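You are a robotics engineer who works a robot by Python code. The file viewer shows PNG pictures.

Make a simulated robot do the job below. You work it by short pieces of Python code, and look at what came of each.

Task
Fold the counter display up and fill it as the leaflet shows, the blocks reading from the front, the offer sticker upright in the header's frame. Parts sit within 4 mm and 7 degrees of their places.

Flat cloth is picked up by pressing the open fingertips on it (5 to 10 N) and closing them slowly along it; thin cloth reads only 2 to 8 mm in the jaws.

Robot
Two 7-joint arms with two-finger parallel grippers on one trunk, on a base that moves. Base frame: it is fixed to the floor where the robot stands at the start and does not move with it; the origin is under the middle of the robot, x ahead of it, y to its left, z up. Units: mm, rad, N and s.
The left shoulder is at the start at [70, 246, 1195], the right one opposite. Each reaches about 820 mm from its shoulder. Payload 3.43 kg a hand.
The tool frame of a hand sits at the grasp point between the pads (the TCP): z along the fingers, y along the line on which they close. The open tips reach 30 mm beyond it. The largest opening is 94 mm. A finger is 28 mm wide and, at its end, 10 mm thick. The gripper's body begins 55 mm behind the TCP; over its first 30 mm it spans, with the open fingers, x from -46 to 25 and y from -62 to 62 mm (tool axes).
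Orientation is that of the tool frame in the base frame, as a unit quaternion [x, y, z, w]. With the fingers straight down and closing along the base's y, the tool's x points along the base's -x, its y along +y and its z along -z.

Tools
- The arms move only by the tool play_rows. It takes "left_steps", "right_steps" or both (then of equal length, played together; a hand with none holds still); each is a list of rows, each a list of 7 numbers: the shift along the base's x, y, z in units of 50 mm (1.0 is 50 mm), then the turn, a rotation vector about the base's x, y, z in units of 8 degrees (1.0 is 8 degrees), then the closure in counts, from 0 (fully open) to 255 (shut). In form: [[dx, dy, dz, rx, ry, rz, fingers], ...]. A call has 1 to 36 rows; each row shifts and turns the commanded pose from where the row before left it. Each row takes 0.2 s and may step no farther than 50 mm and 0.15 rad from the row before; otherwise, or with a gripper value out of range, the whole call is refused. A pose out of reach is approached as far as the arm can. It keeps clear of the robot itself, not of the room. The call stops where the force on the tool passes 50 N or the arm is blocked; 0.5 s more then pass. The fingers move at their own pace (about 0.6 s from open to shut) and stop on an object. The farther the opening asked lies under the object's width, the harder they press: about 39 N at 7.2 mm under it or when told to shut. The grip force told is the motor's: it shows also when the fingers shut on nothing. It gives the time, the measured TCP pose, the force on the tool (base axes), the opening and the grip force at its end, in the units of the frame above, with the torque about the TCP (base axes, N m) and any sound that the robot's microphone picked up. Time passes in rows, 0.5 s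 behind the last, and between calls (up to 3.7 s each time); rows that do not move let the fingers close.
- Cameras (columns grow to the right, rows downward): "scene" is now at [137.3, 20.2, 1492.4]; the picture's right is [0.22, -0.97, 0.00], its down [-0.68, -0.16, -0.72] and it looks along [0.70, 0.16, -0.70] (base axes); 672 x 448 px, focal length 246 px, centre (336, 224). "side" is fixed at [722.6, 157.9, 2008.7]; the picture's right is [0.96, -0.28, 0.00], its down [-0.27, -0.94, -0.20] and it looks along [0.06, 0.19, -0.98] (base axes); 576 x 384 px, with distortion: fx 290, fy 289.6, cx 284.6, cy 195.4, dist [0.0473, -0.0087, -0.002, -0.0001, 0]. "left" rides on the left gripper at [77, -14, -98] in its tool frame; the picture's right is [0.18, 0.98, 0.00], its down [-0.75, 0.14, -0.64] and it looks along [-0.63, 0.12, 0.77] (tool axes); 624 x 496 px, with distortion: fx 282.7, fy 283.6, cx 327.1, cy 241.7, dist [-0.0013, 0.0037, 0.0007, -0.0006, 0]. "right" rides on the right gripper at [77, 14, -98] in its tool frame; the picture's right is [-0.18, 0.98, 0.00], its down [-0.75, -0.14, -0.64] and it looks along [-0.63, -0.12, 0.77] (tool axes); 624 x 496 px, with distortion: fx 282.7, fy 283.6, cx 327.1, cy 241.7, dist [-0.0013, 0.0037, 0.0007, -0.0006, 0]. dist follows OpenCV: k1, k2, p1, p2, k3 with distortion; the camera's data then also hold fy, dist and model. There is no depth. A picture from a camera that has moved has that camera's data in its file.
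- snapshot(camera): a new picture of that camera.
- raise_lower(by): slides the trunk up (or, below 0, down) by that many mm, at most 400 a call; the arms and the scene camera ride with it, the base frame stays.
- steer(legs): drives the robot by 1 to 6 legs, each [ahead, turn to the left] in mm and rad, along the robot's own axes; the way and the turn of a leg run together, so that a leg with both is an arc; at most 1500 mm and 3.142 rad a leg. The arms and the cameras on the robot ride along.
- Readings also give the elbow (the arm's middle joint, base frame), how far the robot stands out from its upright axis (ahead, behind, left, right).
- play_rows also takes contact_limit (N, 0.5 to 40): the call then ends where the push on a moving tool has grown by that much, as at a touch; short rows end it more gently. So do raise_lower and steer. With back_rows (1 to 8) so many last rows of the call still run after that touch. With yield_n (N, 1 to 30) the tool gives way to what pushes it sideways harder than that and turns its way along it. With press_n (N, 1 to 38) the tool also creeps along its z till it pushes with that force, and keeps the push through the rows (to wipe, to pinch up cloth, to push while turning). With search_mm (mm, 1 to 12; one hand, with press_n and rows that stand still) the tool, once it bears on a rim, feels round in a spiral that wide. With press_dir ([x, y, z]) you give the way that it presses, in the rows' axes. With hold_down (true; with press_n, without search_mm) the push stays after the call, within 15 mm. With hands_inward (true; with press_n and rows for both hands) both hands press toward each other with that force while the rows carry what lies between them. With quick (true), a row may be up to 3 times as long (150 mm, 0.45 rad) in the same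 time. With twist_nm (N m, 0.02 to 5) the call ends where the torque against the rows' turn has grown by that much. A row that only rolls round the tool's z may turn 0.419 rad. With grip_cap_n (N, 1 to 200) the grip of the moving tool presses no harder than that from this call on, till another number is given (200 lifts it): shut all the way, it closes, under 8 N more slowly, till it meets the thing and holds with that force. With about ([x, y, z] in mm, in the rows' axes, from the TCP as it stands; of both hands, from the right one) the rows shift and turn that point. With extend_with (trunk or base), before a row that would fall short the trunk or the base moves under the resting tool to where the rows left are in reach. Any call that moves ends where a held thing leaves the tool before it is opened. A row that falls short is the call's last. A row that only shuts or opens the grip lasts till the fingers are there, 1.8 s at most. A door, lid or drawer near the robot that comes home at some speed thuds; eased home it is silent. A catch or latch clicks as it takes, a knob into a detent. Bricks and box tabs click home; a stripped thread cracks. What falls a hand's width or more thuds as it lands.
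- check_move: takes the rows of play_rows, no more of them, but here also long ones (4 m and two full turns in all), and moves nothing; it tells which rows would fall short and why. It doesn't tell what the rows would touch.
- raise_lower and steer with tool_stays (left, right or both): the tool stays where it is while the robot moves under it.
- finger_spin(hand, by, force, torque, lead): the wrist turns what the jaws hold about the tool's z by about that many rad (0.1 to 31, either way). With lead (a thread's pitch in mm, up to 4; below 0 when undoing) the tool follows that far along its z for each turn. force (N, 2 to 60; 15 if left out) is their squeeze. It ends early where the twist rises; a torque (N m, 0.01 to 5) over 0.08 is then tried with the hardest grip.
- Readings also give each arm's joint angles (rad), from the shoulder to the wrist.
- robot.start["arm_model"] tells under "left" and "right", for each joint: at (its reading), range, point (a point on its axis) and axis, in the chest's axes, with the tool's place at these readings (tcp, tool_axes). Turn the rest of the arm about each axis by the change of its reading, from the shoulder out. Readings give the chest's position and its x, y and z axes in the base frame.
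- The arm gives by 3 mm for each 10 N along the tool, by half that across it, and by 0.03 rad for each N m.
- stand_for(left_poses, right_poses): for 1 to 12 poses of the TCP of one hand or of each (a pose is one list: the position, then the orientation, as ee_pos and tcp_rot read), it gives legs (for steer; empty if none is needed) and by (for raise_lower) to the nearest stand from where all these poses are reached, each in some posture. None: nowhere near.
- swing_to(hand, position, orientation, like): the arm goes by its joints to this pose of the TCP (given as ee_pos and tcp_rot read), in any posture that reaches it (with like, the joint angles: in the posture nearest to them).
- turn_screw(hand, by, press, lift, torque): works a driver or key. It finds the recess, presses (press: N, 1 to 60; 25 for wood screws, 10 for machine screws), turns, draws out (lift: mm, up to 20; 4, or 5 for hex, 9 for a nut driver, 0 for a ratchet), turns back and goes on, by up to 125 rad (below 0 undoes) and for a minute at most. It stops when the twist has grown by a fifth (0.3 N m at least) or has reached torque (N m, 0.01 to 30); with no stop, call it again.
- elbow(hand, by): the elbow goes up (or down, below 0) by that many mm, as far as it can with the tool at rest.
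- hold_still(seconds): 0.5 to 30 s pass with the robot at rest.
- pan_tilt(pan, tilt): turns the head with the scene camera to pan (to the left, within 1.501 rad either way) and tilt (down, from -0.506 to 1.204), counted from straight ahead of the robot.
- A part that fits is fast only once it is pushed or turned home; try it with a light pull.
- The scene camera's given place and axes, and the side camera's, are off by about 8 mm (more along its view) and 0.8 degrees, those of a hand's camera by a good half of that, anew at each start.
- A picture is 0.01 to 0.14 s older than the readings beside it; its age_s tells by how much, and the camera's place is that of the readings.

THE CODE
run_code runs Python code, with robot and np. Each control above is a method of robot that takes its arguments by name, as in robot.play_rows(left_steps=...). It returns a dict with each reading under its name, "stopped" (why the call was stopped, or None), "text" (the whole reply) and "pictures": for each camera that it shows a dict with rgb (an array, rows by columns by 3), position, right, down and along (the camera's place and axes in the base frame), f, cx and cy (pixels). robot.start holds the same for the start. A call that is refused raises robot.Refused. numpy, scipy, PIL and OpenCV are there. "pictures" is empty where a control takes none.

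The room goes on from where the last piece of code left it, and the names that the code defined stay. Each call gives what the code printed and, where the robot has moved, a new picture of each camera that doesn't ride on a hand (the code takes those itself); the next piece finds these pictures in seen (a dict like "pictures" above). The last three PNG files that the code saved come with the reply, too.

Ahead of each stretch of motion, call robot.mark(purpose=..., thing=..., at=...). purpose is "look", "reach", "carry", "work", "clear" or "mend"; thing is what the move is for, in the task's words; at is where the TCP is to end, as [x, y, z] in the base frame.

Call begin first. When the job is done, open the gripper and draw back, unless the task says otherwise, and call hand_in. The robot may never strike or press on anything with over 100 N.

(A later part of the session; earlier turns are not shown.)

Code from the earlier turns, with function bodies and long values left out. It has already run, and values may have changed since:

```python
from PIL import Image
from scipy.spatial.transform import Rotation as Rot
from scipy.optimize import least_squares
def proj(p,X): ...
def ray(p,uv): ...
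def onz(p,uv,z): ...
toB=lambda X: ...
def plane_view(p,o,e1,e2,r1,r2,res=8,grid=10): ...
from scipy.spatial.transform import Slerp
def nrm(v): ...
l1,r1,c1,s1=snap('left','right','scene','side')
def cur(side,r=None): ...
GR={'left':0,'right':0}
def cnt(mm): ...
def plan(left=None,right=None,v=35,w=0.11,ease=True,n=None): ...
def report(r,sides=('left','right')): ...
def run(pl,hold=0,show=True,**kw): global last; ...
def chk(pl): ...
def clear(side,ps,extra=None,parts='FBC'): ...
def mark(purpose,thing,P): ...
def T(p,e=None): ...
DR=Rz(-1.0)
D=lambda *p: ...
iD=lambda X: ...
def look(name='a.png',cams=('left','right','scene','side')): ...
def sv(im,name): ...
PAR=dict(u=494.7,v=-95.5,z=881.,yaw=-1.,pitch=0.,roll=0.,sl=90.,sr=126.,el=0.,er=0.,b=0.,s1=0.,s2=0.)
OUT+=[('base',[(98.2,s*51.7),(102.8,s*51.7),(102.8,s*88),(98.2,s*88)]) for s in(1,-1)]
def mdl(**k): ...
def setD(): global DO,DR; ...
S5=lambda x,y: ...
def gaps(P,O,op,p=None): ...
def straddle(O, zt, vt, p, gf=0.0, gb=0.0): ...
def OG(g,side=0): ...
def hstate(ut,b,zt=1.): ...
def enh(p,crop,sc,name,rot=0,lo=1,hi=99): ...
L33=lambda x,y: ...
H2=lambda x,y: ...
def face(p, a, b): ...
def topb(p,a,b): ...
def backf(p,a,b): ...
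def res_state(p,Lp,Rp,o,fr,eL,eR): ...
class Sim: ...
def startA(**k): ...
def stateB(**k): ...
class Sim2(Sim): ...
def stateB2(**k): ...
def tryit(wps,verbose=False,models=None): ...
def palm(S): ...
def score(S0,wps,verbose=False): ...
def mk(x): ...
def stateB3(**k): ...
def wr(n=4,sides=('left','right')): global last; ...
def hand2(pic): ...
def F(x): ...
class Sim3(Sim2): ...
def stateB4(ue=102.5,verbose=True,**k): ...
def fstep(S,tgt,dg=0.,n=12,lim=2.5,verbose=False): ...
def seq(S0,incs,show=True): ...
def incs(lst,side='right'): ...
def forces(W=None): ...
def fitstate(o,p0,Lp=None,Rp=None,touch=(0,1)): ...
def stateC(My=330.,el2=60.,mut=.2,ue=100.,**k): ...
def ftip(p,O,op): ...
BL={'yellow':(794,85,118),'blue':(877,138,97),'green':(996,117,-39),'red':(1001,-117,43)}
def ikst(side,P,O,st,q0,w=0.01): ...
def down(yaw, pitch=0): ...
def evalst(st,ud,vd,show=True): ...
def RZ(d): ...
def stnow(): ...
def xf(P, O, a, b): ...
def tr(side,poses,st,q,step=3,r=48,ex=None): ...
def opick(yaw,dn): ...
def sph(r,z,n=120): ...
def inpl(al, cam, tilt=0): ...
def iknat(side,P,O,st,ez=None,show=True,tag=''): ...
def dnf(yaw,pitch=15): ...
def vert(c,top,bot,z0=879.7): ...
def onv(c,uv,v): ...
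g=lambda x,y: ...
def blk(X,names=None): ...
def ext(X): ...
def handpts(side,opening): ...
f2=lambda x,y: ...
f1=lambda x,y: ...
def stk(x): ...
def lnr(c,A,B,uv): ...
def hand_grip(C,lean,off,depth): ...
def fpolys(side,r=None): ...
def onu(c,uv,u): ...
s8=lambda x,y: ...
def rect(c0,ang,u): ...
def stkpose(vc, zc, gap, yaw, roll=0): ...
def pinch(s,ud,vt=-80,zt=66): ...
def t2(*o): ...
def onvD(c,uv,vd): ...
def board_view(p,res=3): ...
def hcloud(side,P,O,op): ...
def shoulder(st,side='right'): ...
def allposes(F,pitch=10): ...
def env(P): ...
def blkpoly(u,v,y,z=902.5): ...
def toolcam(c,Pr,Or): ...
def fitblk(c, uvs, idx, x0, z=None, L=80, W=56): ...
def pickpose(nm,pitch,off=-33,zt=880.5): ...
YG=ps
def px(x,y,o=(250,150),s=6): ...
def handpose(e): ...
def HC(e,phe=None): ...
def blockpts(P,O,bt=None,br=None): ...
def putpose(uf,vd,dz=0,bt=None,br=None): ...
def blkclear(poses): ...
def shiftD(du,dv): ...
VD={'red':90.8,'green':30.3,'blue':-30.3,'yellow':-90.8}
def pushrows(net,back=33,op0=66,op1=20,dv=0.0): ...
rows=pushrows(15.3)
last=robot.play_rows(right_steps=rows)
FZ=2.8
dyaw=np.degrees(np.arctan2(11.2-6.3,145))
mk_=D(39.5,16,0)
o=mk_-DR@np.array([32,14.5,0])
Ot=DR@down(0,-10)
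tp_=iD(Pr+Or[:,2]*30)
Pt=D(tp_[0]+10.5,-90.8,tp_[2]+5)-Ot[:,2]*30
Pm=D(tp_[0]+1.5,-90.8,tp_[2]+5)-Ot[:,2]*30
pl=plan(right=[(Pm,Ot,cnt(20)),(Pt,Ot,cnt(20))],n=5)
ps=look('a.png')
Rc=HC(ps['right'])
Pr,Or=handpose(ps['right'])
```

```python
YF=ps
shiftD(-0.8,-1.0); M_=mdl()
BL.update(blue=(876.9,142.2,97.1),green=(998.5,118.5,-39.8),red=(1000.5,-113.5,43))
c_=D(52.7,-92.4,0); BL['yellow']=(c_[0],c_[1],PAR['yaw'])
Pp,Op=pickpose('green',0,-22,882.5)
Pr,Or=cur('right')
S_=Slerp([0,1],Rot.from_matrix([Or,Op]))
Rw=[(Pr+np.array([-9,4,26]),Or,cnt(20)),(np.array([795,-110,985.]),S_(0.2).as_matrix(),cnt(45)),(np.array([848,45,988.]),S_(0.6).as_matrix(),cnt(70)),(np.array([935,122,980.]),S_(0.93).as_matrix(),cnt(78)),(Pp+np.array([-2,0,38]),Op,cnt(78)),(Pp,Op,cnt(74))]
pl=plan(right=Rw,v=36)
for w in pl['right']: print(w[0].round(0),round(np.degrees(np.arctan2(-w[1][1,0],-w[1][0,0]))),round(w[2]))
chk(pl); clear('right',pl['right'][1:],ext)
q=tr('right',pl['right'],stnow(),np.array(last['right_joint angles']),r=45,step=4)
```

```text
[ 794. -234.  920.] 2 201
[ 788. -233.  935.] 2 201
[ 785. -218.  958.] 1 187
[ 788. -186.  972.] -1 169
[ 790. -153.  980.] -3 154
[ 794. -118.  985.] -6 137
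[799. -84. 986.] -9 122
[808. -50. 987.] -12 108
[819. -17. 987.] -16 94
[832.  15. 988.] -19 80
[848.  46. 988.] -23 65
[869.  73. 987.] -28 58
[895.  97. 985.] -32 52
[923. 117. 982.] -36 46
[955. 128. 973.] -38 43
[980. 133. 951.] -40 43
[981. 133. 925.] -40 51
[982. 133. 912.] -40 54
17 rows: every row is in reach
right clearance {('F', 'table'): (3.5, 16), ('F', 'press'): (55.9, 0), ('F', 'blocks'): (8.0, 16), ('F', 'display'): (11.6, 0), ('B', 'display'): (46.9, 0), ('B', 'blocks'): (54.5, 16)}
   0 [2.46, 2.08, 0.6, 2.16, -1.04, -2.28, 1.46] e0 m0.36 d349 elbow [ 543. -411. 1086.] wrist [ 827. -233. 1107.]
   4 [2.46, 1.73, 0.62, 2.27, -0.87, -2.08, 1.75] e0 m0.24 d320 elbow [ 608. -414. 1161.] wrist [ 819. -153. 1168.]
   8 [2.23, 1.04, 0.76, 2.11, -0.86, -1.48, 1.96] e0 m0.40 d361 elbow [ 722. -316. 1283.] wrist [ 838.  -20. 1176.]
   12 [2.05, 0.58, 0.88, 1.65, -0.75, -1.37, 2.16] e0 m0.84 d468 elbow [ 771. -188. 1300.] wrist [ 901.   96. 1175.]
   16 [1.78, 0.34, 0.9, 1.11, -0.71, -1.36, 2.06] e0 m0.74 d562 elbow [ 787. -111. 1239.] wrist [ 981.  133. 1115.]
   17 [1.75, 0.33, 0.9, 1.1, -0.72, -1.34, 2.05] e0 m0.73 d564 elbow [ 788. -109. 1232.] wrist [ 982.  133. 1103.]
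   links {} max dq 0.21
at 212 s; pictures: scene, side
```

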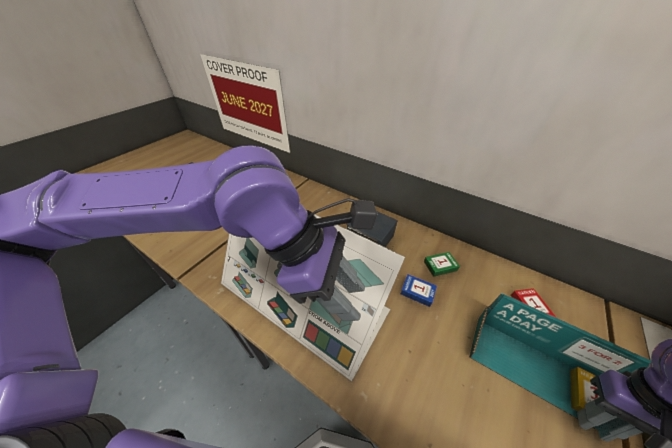

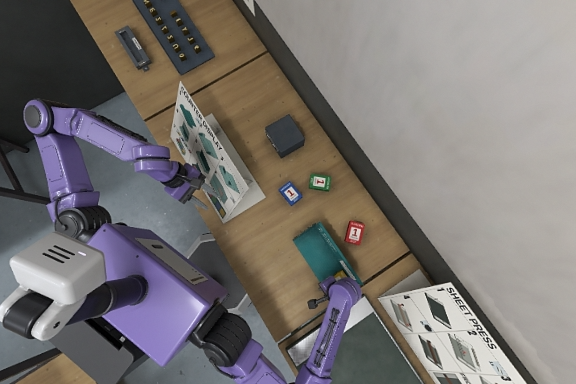

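```python
pl=plan(right=Rw,n=21)
mark('reach','green block',Pp)
run(pl)
ps=look('a.png')
Image.fromarray(ps['right']['rgb'][::-1,::-1]).resize((1248,992),Image.BICUBIC).save('b.png')
sv(plane_view(T(ps['side']),D(0,0,24.5),-DR[:,1],DR[:,0],(-140,140),(-20,130),res=4,grid=10),'c.png')
```

```text
t 217.1 stopped: None
  left TCP [ 623.3  222.3 1162.4] tip [ 629.4  207.6 1137. ] z [0.203, -0.489, -0.848] x [0.319, -0.786, 0.53] F [ 0.2 -0.1  0. ] M [0.0, -0.02, 0.0] open 35.4 gf 0.0 q [1.88, 0.98, 1.74, 2.36, 1.67, 1.4, -0.55]
  right TCP [983.4 134.4 911.5] tip [983.3 134.4 881.5] z [-0.002, 0.001, -1.0] x [-0.771, 0.636, 0.002] F [-0.1 -0.8  0.3] M [-0.02, 0.01, -0.03] open 74.6 gf 0.1 q [1.79, 0.3, 0.82, 1.09, -0.66, -1.3, 2.01]
  >> right joints allow a turn about the tool's z of: [1.571, -5.236]
at 217 s; pictures: scene, side, b.png, c.png
```

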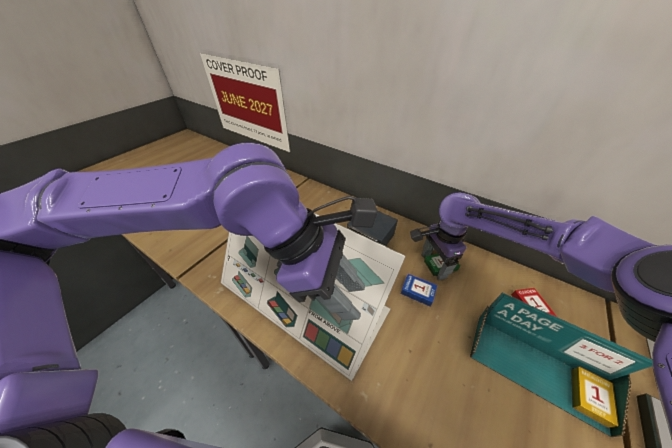

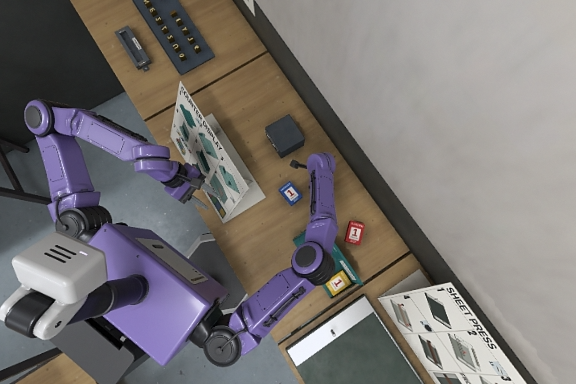

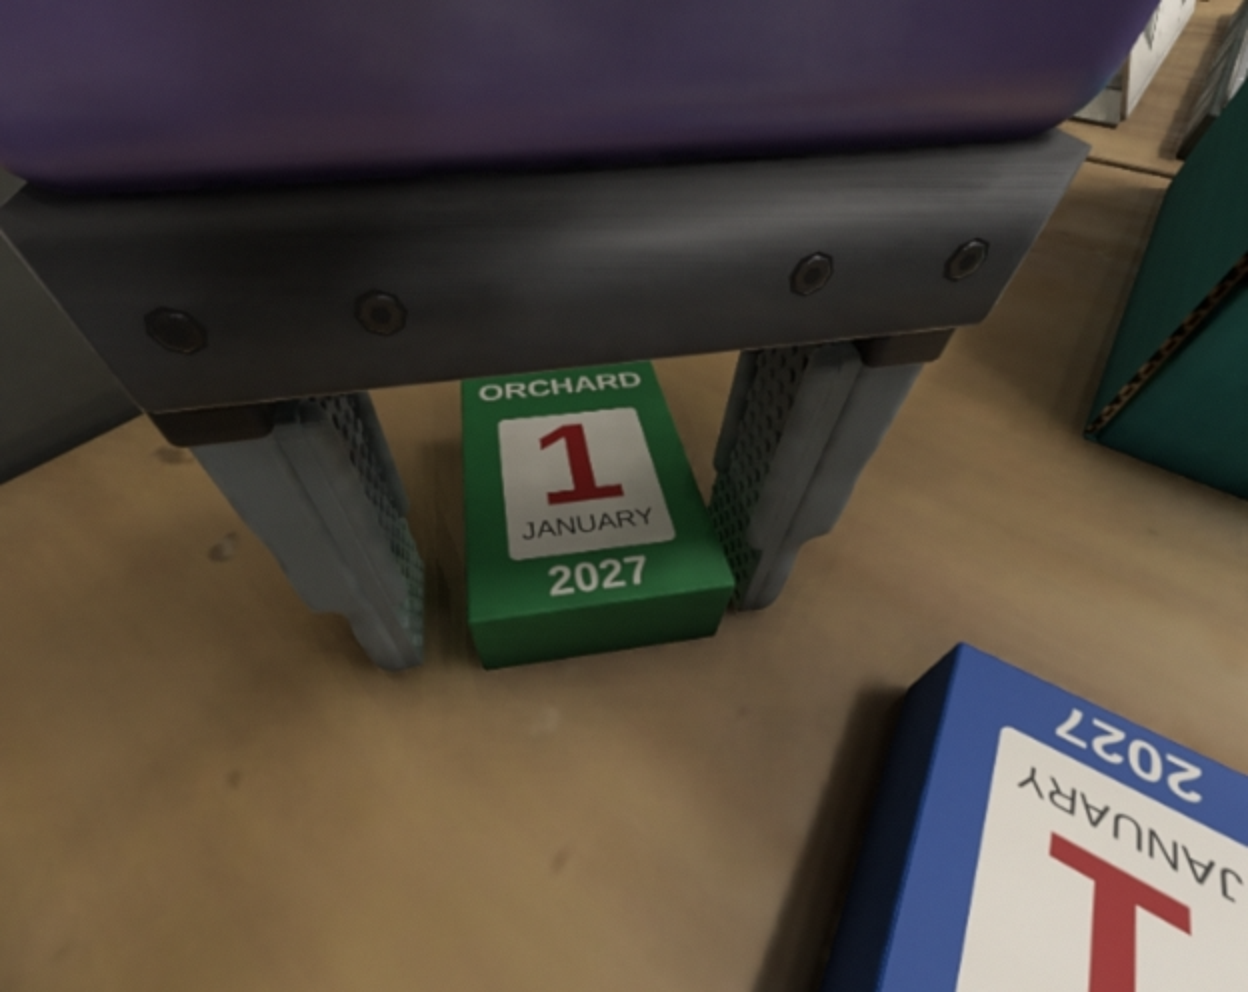

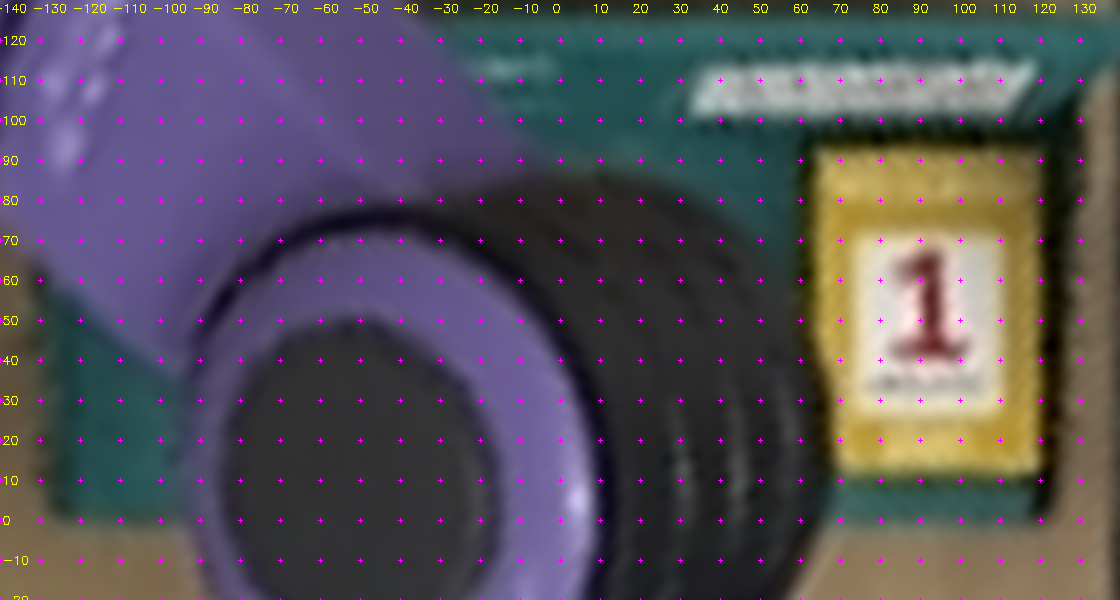

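```python
def rp(x,y): return (623-(x/2-.25),495-(y/2-.25))   # from the turned 2x view
Rc=HC(ps['right']); Pr,Or=handpose(ps['right'])
x_,e_=fitblk(Rc,[rp(734,586),rp(469,622),rp(461,381),rp(651,361)],[0,1,2,3],BL['green'],L=80,W=55.7); print(x_,e_)
fwd=-nrm(Or[:,0]*[1,1,0]); lft=np.cross([0,0,1],fwd); tp_=Pr+Or[:,2]*30
off=(np.r_[x_[:2],0]-tp_)@np.column_stack([fwd,lft]); print(off)
print('blue',[np.ravel(onz(Rc,rp(*p_),x_[3])).round(1) for p_ in [(962,643),(1247,765),(880,990)]])
d=toB(lft*off[1])/50
mark('reach','green block',Pr+lft*off[1])
last=robot.play_rows(right_steps=[[d[0],d[1],d[2],0,0,0,cnt(70)],[0,0,0,0,0,0,cnt(64)],[0,0,0,0,0,0,255]]); GR['right']=255.0; report(last,('right',))
ps=look('a.png'); GG=ps
Image.fromarray(ps['right']['rgb'][150:330,250:430]).resize((1080,1080),Image.BICUBIC).save('b.png')
```

```text
[999.4 115.  -40.9 898.3] 1.4
[24.8 -4.8]
blue [array([909.1, 102. , 898.3]), array([864. ,  93.8, 898.3]), array([901.4, 164. , 898.3])]
t 218.6 stopped: None
  right TCP [980.3 130.5 911.1] tip [980.4 130.4 881.1] z [0.002, -0.001, -1.0] x [-0.77, 0.638, -0.002] F [ 0.1 -0.3  0.9] M [0.0, 0.01, -0.01] open 55.3 gf 39.3 q [1.8, 0.31, 0.81, 1.13, -0.66, -1.28, 2.02]
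  >> left_mean force: [0.02, 0.13, 0.08]
  >> right_mean force: [0.11, 0.22, 0.26]
  >> right joints allow a turn about the tool's z of: [1.571, -5.236]
at 219 s; pictures: scene, side, b.png
```

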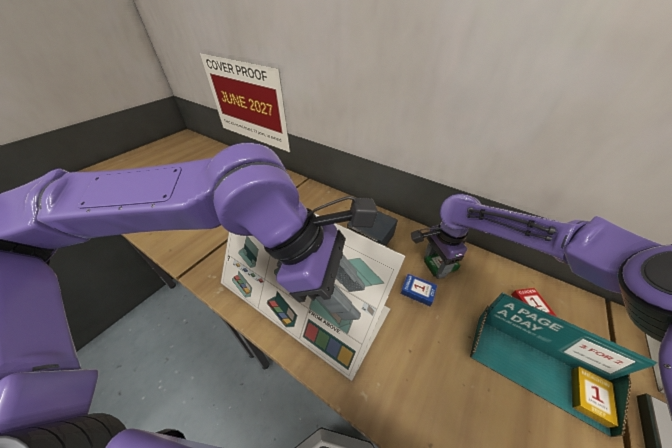

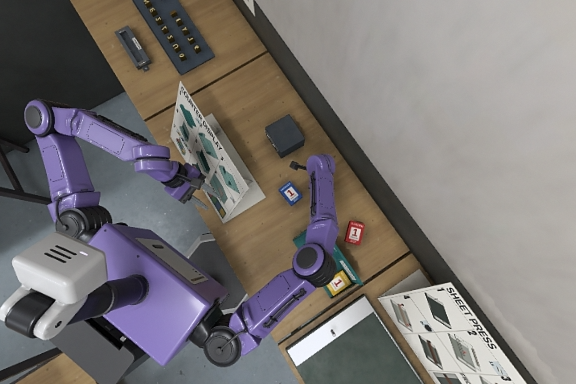

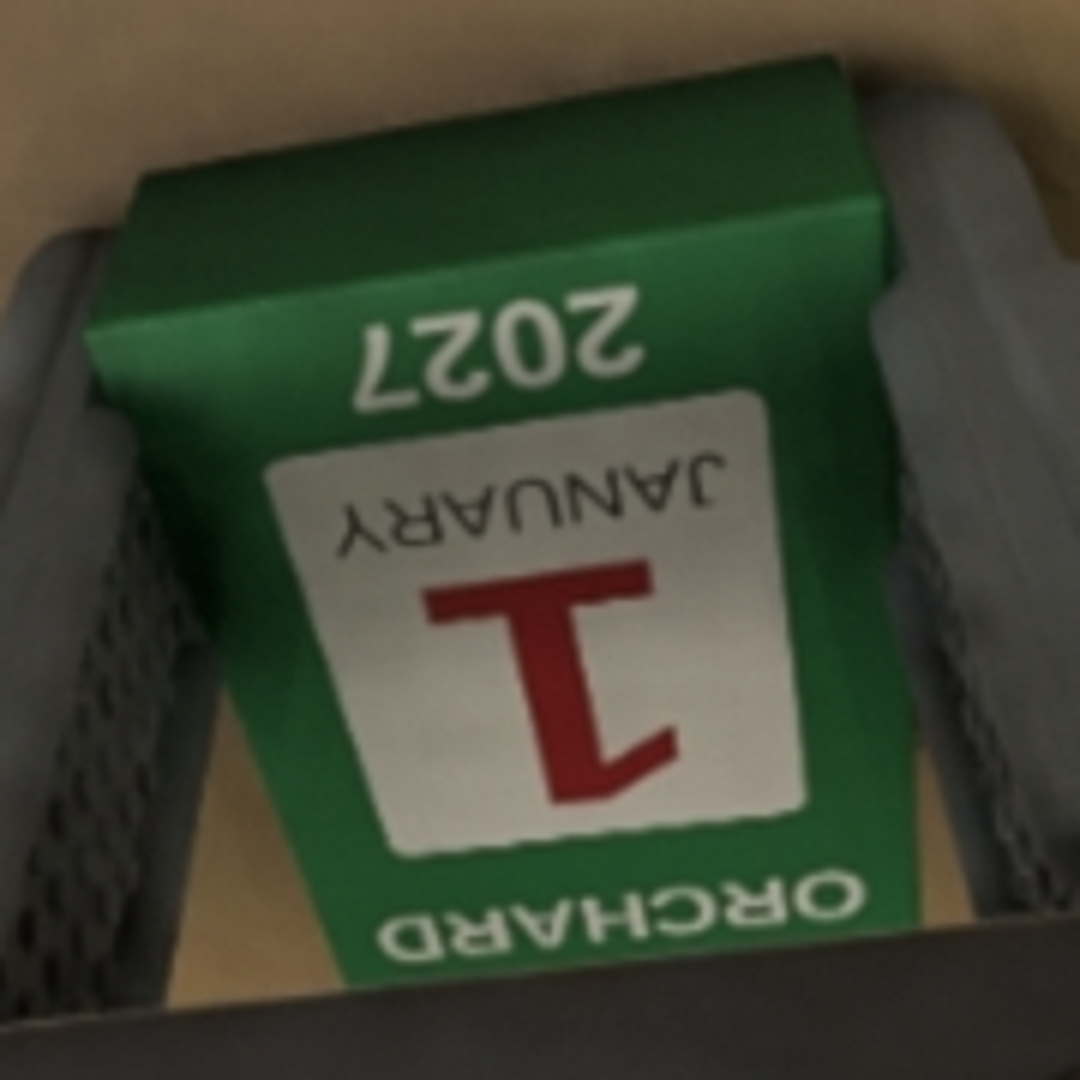

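```python
def heldfit(e,top,bot,W=55.8):
    Rc=HC(e); Pr,Or=handpose(e)
    fwd=-nrm(Or[:,0]*[1,1,0]); lft=np.cross([0,0,1],fwd); tp_=Pr+Or[:,2]*30
    def f(x):
        r=[]
        for uv,s in zip(top,(-1,1)):
            if uv is not None: r.append(np.ravel(proj(Rc,tp_+fwd*x[0]+lft*(x[1]+s*W/2)+np.array([0,0,x[2]+x[3]])))-uv)
        for uv,s in zip(bot,(-1,1)):
            if uv is not None: r.append(np.ravel(proj(Rc,tp_+fwd*x[0]+lft*(x[1]+s*W/2)+np.array([0,0,x[2]])))-uv)
        return np.concatenate(r)
    r=least_squares(f,[-10,0,-4,22]); print('foot,lat,bottom,thick',r.x.round(1),r.fun.round(1),'table z',round(tp_[2]+r.x[2],1))
    return r.x, Or.T@(Or[:,2]*30+r.x[0]*fwd+np.array([0,0,r.x[2]])), Or.T@np.column_stack([fwd,lft,[0,0,1]])
heldfit(YG['right'],[px(130,370),px(880,245)],[px(172,268),None])
hx_,BLKT,BLKR=heldfit(ps['right'],[px(83,333),px(888,195)],[px(143,180),px(837,55)])
BL.pop('green'); BL['blue']=(877.3,138.3,97.1)
Pv,Ov=putpose(11,VD['green']+1,16)
Pr,Or=cur('right')
S_=Slerp([0,1],Rot.from_matrix([Or,Ov]))
Rw=[(Pr+np.array([-6,0,40]),Or,255),(np.array([915,118,975.]),S_(0.12).as_matrix(),255),(np.array([820,60,986.]),S_(0.55).as_matrix(),255),(np.array([800,-40,984.]),S_(0.92).as_matrix(),255),(Pv+np.array([-3,8,24]),Ov,255),(Pv,Ov,255)]
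pl=plan(right=Rw,n=20)
for w in pl['right']: print(w[0].round(0),round(np.degrees(np.arctan2(-w[1][1,0],-w[1][0,0]))))
chk(pl); clear('right',pl['right'],ext); blkclear(pl['right'][:-2])
q=tr('right',pl['right'],stnow(),np.array(last['right_joint angles']),r=45,step=5)
```

```text
foot,lat,bottom,thick [-6.4 -0.4 -5.1 20.2] [-0.7 -0.7  0.   0.3  0.8  0.4] table z 877.0
foot,lat,bottom,thick [-15.3  -0.4  -4.2  22.7] [ 0.6 -0.7  0.3  0.8 -0.9 -0.5 -0.1  0.3] table z 876.9
[980. 130. 911.] -40
[980. 130. 921.] -40
[977. 130. 941.] -40
[965. 129. 960.] -39
[944. 125. 968.] -37
[922. 120. 974.] -35
[901. 113. 977.] -33
[879. 105. 980.] -30
[859.  94. 983.] -26
[840.  82. 985.] -23
[824.  66. 986.] -18
[815.  47. 986.] -14
[809.  25. 986.] -10
[804.   2. 985.] -7
[801. -20. 985.] -4
[800. -43. 984.] -1
[803. -66. 978.] 0
[809. -86. 969.] 1
[ 815. -103.  954.] 2
[ 817. -109.  938.] 2
[ 817. -111.  930.] 2
20 rows: every row is in reach
right clearance {('F', 'table'): (2.1, 0), ('F', 'blocks'): (39.8, 4), ('B', 'blocks'): (59.2, 0), ('C', 'board'): (45.3, 9), ('F', 'display'): (22.0, 20), ('B', 'display'): (26.2, 20)}
block clearance {'blocks': (31.3, 4), 'display': (10.8, 18)}
   0 [1.8, 0.31, 0.82, 1.11, -0.66, -1.29, 2.02] e0 m0.71 d562 elbow [ 786. -105. 1241.] wrist [ 980.  131. 1101.]
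   5 [2.04, 0.43, 0.8, 1.49, -0.69, -1.3, 2.13] e0 m0.83 d500 elbow [ 773. -147. 1301.] wrist [ 922.  120. 1164.]
   10 [2.24, 0.67, 0.76, 2.01, -0.86, -1.26, 2.08] e0 m0.51 d387 elbow [ 749. -224. 1328.] wrist [ 823.   66. 1176.]
   15 [2.43, 1.13, 0.57, 2.28, -1.02, -1.45, 1.78] e0 m0.23 d317 elbow [ 697. -343. 1284.] wrist [ 800.  -44. 1174.]
   20 [2.42, 1.43, 0.43, 2.24, -1.22, -1.52, 1.56] e0 m0.27 d327 elbow [ 659. -390. 1220.] wrist [ 817. -111. 1120.]
   links {} max dq 0.13
at 219 s; pictures: scene, side
```

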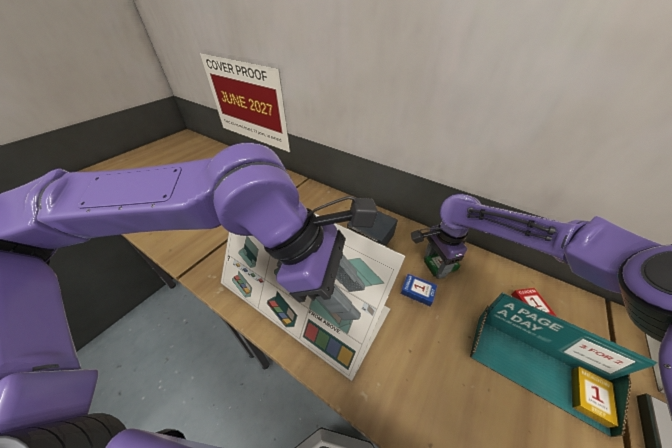

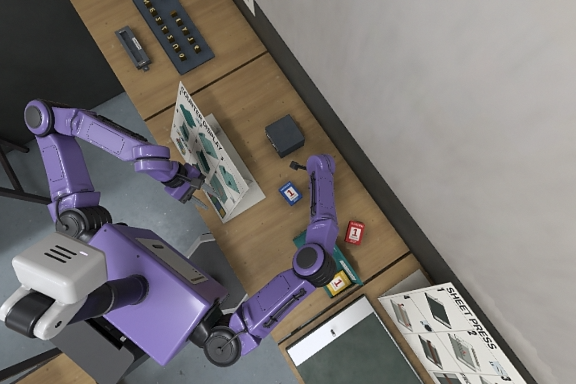

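```python
Pv,Ov=putpose(9,VD['green']+1,14)
Rw=[(Pr+np.array([-6,0,40]),Or,255),(np.array([915,118,975.]),S_(0.12).as_matrix(),255),(np.array([818,60,986.]),S_(0.55).as_matrix(),255),(np.array([796,-40,984.]),S_(0.92).as_matrix(),255),(Pv+np.array([-4,8,24]),Ov,255),(Pv,Ov,255)]
pl=plan(right=Rw,n=20)
print([round(float(min(ext(blockpts(w[0],w[1]))['display']))) for w in pl['right']])
mark('carry','green block',putpose(12.6,VD['green'])[0])
run(pl)
ps=look('a.png'); GH=ps
Rc=HC(ps['right']); Pr,Or=handpose(ps['right'])
Image.fromarray(ps['right']['rgb'][::-1,::-1]).resize((1248,992),Image.BICUBIC).save('b.png')
sv(plane_view(Rc,D(0,0,FZ),-DR[:,1],DR[:,0],(-150,150),(-30,130),res=5,grid=10),'c.png')
print('foot',iD(Pr+Or@BLKT),'cam',iD(Rc['position']))
```

```text
[137, 137, 135, 127, 112, 96, 81, 67, 55, 46, 37, 24, 15, 14, 14, 14, 22, 19, 14, 11, 10]
t 223.2 stopped: None
  left TCP [ 623.2  221.8 1162.5] tip [ 629.3  207.1 1137.1] z [0.203, -0.489, -0.848] x [0.319, -0.786, 0.53] F [-0.4 -0.1  0.5] M [-0.01, 0.0, -0.02] open 35.4 gf 0.1 q [1.87, 0.99, 1.73, 2.37, 1.66, 1.39, -0.54]
  right TCP [ 815.5 -111.3  928.5] tip [ 815.5 -111.5  898.5] z [-0.001, -0.006, -1.0] x [-1.0, -0.029, 0.001] F [ 0.1  0.1 -0.4] M [-0.02, 0.01, -0.01] open 55.3 gf 38.8 q [2.4, 1.42, 0.44, 2.24, -1.24, -1.5, 1.57]
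  >> right joints allow a turn about the tool's z of: [3.491, -4.538]
foot [ 8.9 30.5 16.8] cam [-48.9  42.3 141.1]
at 223 s; pictures: scene, side, b.png, c.png
```

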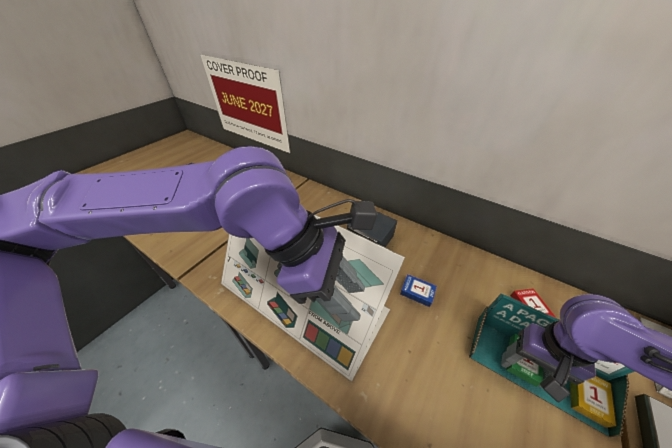

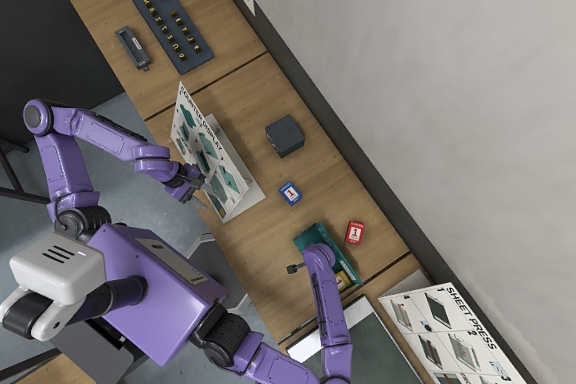

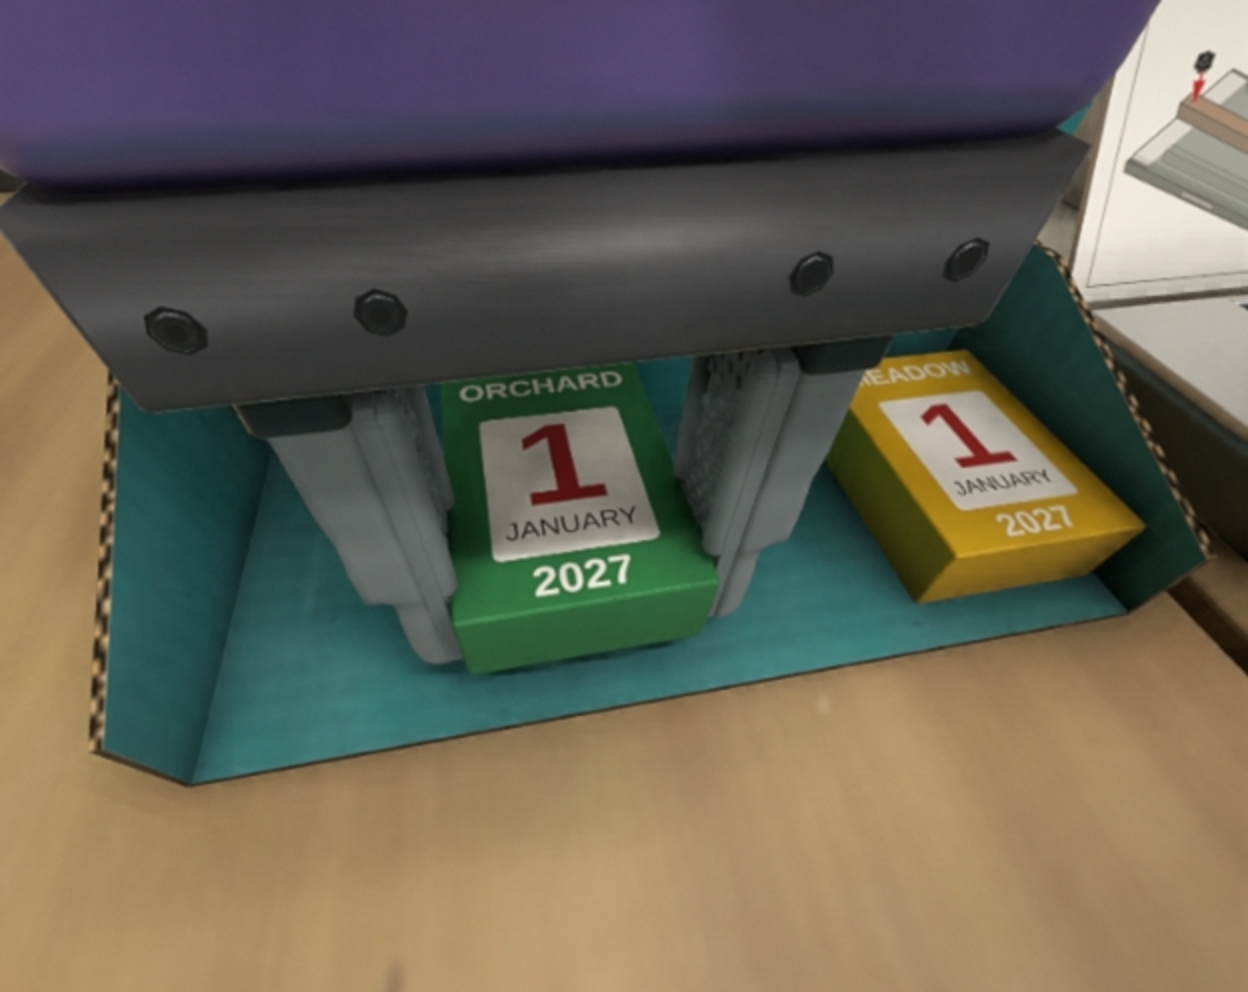

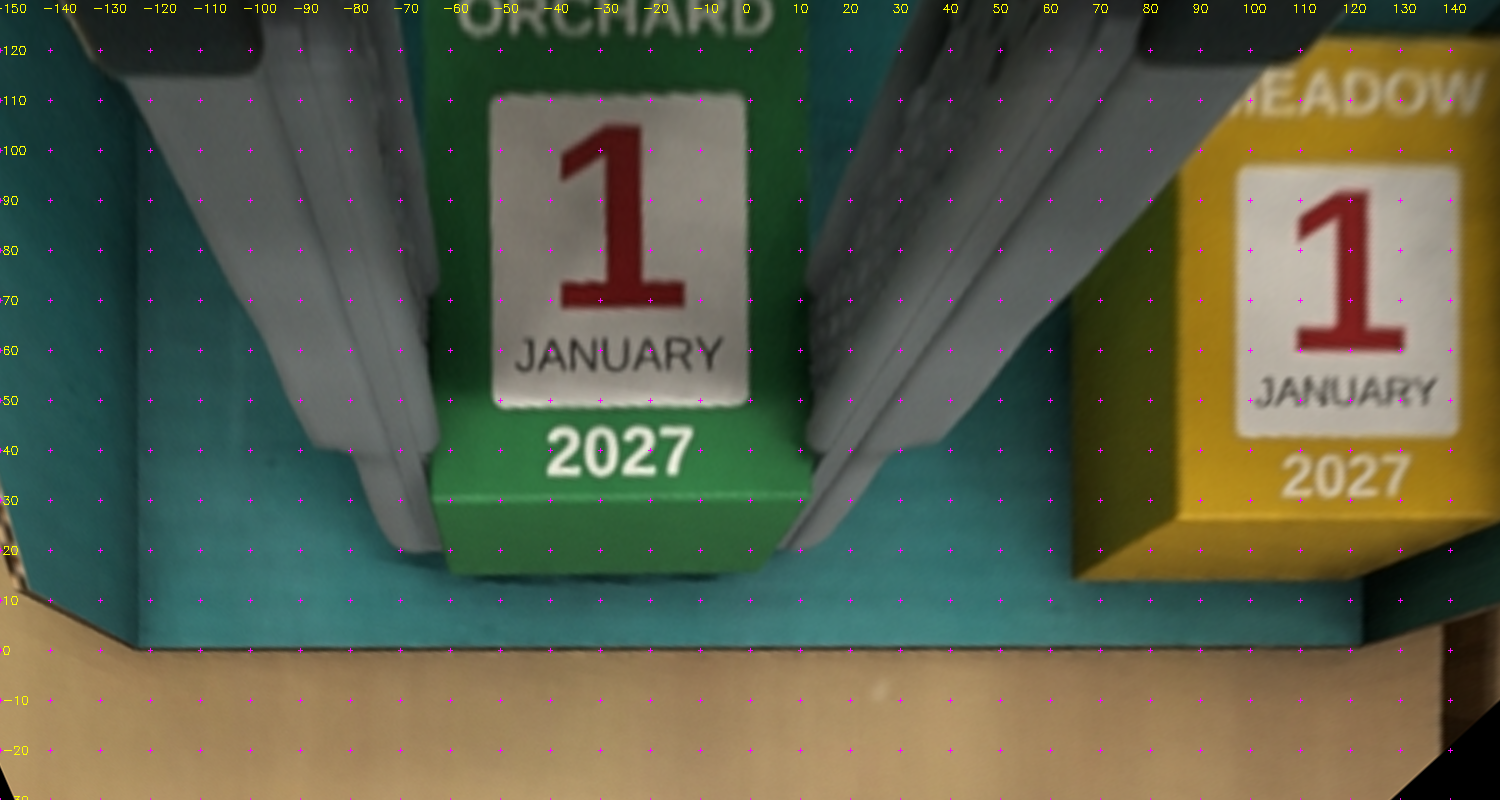

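```python
Image.fromarray(ps['right']['rgb'][::-1,::-1][160:330,420:620]).resize((1400,1190),Image.BICUBIC).save('a.png')
Image.fromarray(ps['right']['rgb'][::-1,::-1][170:410,20:180]).resize((800,1200),Image.BICUBIC).save('b.png')
sv(board_view(l1,res=8)[1900:2500,1900:3000],'c.png')
```

```text
at 223 s; pictures: a.png, b.png, c.png
```

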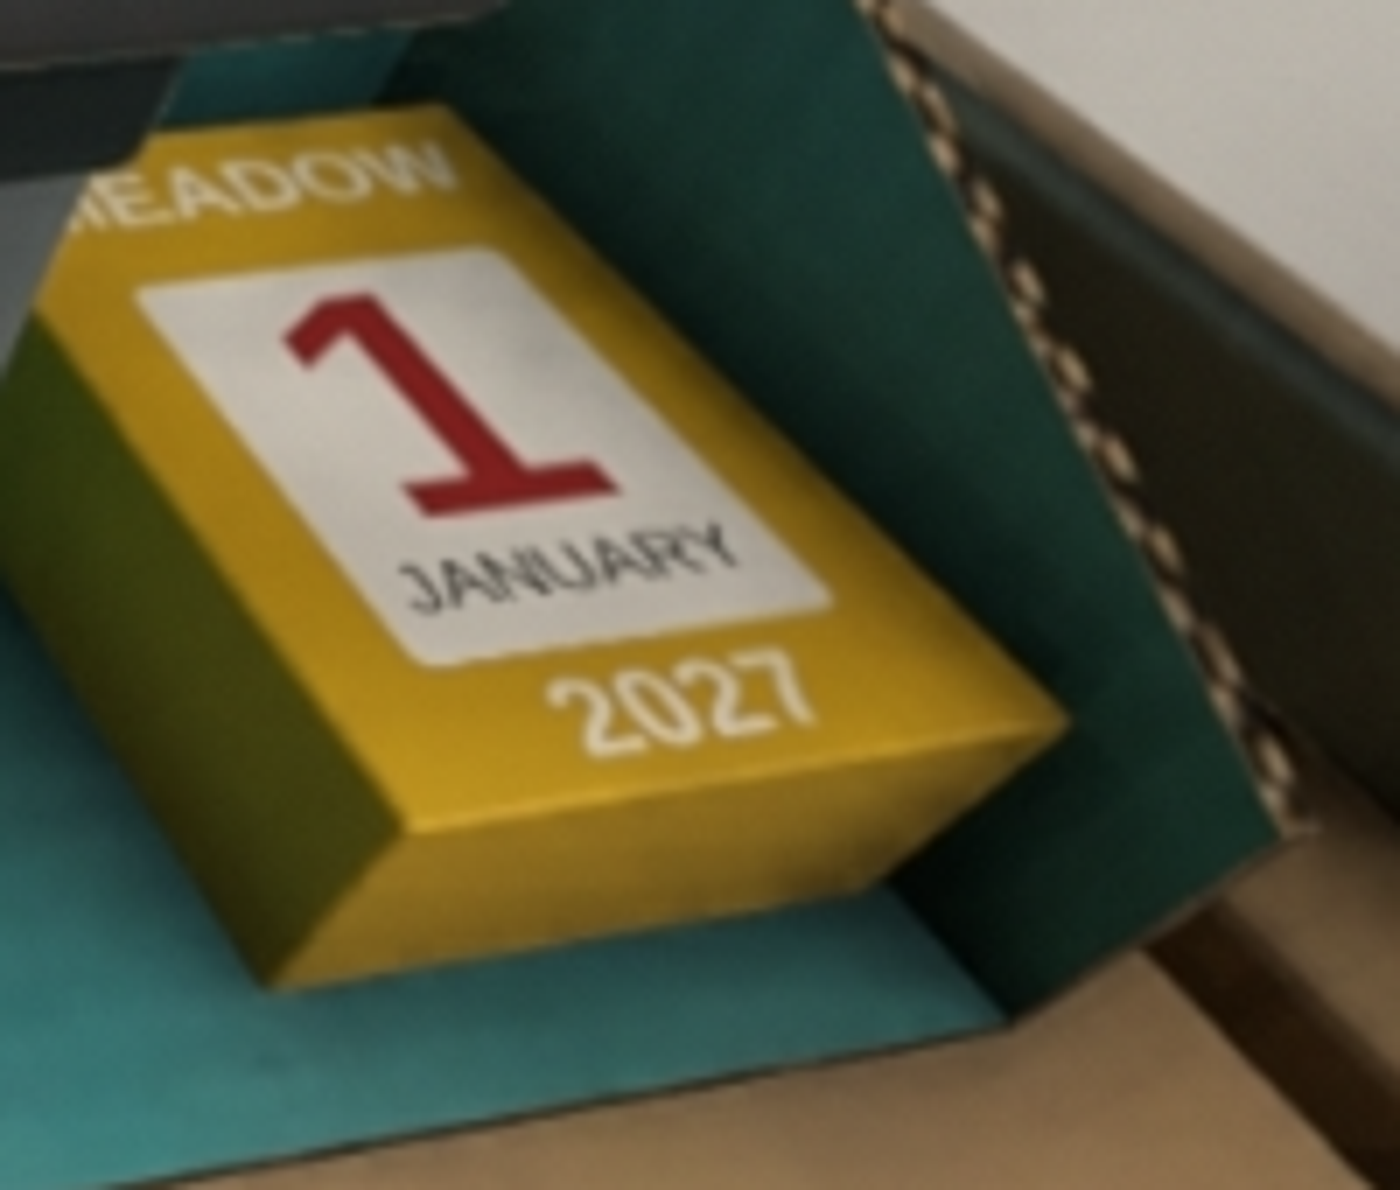

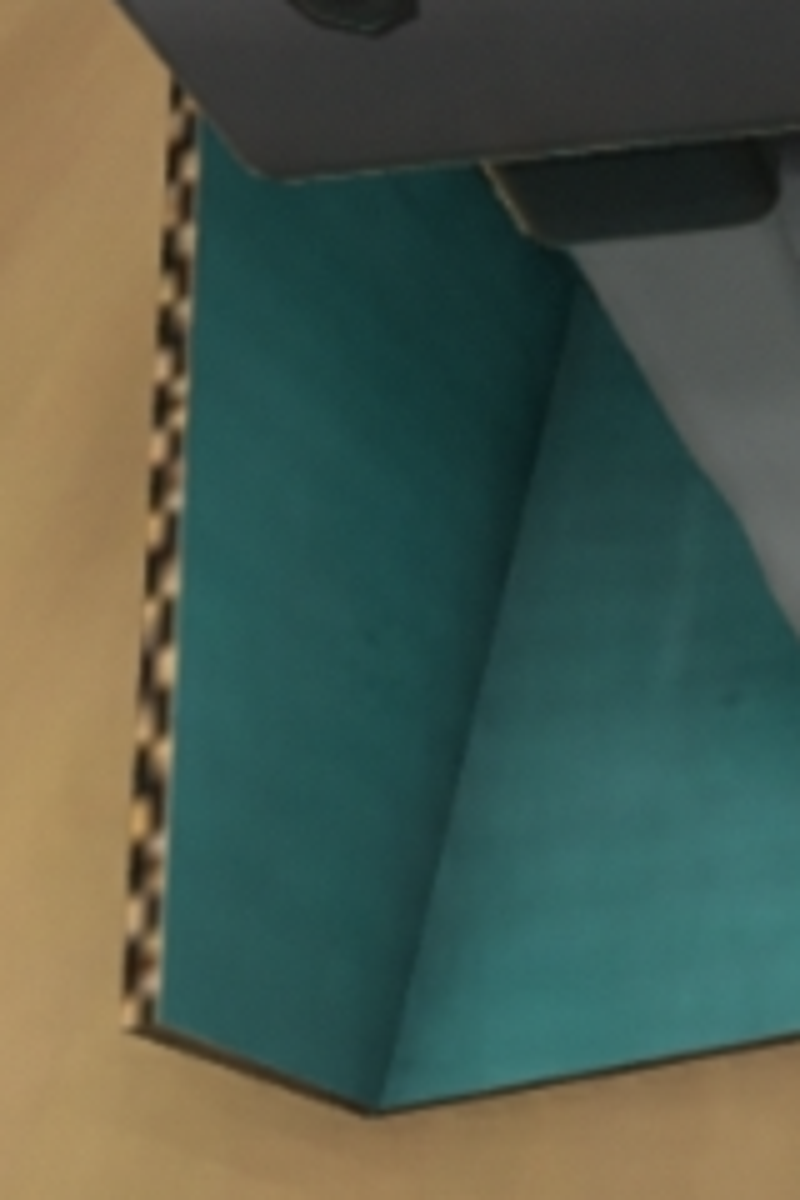

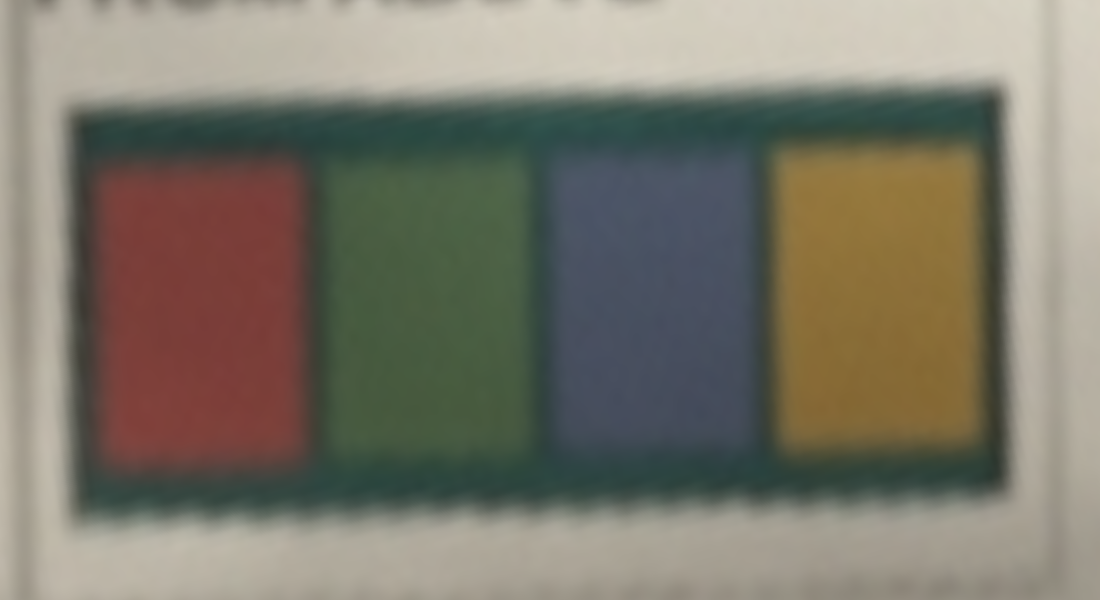

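```python
def rq(x,y,o,s): return (623-(o[0]+x/s-.5),495-(o[1]+y/s-.5))
oo=(420,160)
yobs=[((0,1,0),rq(266,992,oo,7)),((0,-1,0),rq(862,892,oo,7)),((0,1,1),rq(402,832,oo,7)),((0,-1,1),rq(1075,717,oo,7)),((1,-1,1),rq(447,102,oo,7))]
def f(x):
    R_=Rot.from_euler('z',x[2],degrees=True).as_matrix()
    return np.concatenate([np.ravel(proj(Rc,D(*(np.array([x[0],x[1],x[3]])+R_@np.array([a*80,b*27.9,c*x[4]])))))-uv for (a,b,c),uv in yobs])
r=least_squares(f,[13,-92,0,2.8,22.4]); print(r.x.round(2),r.fun.round(1))
zf=r.x[3]
cr=iD(np.ravel(onz(Rc,rq(1005,1018,oo,7),877.5+zf))); cl=iD(np.ravel(onz(Rc,rq(376,1105,(20,170),5),877.5+zf))); print(cr,cl)
def onuD(c,uv,ud):
    dd=DR.T@np.ravel(ray(c,uv))[:3]; o=iD(c['position']); return o+dd*(ud-o[0])/dd[0]
print('wall tops',onuD(Rc,rq(1277,832,oo,7),cr[0]),onuD(Rc,rq(160,1018,(20,170),5),cl[0]))
```

```text
[ 14.1 -92.8  -0.2   2.2  23.1] [ 0.7  0.2 -0.2  0.1 -0.8  0.7 -0.1 -0.9  0.6 -0.2]
[   1.3 -123.1    2.2] [  0.9 122.7   2.2]
wall tops [   1.3 -122.2   28.6] [  0.9 124.9  28.5]
at 223 s; pictures: none, as the robot has not moved
```

```python
shiftD(1.1,-0.2); FZ=2.2; M_=mdl()
def ontop(c,uv):
    dd=DR.T@np.ravel(ray(c,uv))[:3]; o=iD(c['position']); k=(61-28.5)/85
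    t=(28.5+k*o[0]-o[2])/(dd[2]-k*dd[0]); return o+dd*t
for p_ in [(160,1018),(170,780),(182,520),(190,330),(198,130)]:
    X=ontop(Rc,rq(*p_,(20,170),5)); print('L',X.round(1),round(np.degrees(np.arctan2(X[1]-122.9,X[2]-2.2)),1))
for p_ in [(1277,832),(1165,620),(1050,395),(950,190),(860,10)]:
    X=ontop(Rc,rq(*p_,oo,7)); print('R',X.round(1),round(np.degrees(np.arctan2(-X[1]-122.9,X[2]-2.2)),1))
for p_ in [(376,1105),(480,680),(575,285)]:
    print('Lbase',iD(np.ravel(onz(Rc,rq(*p_,(20,170),5),877.5+FZ))).round(1))
print(OUT)
for nm in ['MC','MM','sides','SIDEAVG','forces','FR']:
    s=str(globals().get(nm)); print(nm,s[:300])
```

```text
L [ -0.2 125.2  28.4] 4.9
L [ 16.4 126.1  34.8] 5.6
L [ 36.7 127.1  42.5] 6.0
L [ 53.  128.   48.8] 6.3
L [ 71.8 129.1  56. ] 6.6
R [   0.2 -122.    28.6] -1.9
R [  15.1 -122.    34.3] -1.6
R [  32.1 -122.2   40.8] -1.0
R [  48.8 -122.8   47.2] -0.2
R [  64.5 -123.1   53.2] 0.2
Lbase [ -0.2 122.9   2.2]
Lbase [ 43.5 123.    2.2]
Lbase [105.3 123.2   2.2]
[('base', [(0, 123.0), (106.5, 123.0), (106.5, -123.0), (0, -123.0)]), ('sl', [(0, 0), (0, 28.5), (85, 61), (103.5, 61), (103.5, 0)]), ('sr', [(0, 0), (0, 28.5), (85, 61), (103.5, 61), (103.5, 0)]), ('el', [(0, 3), (0, 61), (50, 61), (69, 51), (69, 3)]), ('er', [(0, 3), (0, 61), (50, 61), (69, 51), (69, 3)]), ('b', [(0, 125), (117.5, 125), (117.5, -125), (0, -125)]), ('s1', [(0, 120.5), (7, 120.5), (7, -120.5), (0, -120.5)]), ('s2', [(0, 119), (115.5, 119), (115.5, -119), (0, -119)]), ('base', [(98.2, 51.7), (102.8, 51.7), (102.8, 88), (98.2, 88)]), ('base', [(98.2, -51.7), (102.8, -51.7), (102.8, -88), (98.2, -88)])]
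MC [{}, {'My': 300.0, 'el2': 47.0, 'mue': 0.8}, {'My': 450.0, 'el2': 90.0, 'mut': 0.25, 'mue': 0.8, 'muf': 0.6}, {'My': 400.0, 'el2': 60.0, 'mut': 0.35, 'mue': 0.8, 'muf': 1.3}]
MM [{'mut': 1, 'My': 400.0, 'Mf': 40.0, 'ue': 100.0}, {'mut': 1.2, 'My': 200.0, 'Mf': 20.0, 'ue': 100.0, 'muf': 0.8}]
sides [{'position': array([ 722.6,  157.9, 2008.7]), 'right': array([ 1. , -0.3,  0. ]), 'down': array([-0.3, -0.9, -0.2]), 'along': array([ 0.1,  0.2, -1. ]), 'f': 290.0, 'cx': 284.6, 'cy': 195.4, 'fy': 289.6, 'dist': array([ 0., -0., -0., -0.,  0.]), 'model': 'radial', 'age_s': 0.118, 'rgb': array([[[ 4
SIDEAVG {'position': array([ 722.6,  157.9, 2008.7]), 'right': array([ 1. , -0.3,  0. ]), 'down': array([-0.3, -0.9, -0.2]), 'along': array([ 0.1,  0.2, -1. ]), 'f': 290.0, 'cx': 284.6, 'cy': 195.4, 'fy': 289.6, 'dist': array([ 0., -0., -0., -0.,  0.]), 'model': 'radial', 'age_s': 0.095, 'rgb': array([[[ 45
forces <function forces at 0x7faf55314e00>
FR [   8.    83.3  -24.3 -108.3]
at 223 s; pictures: none, as the robot has not moved
```

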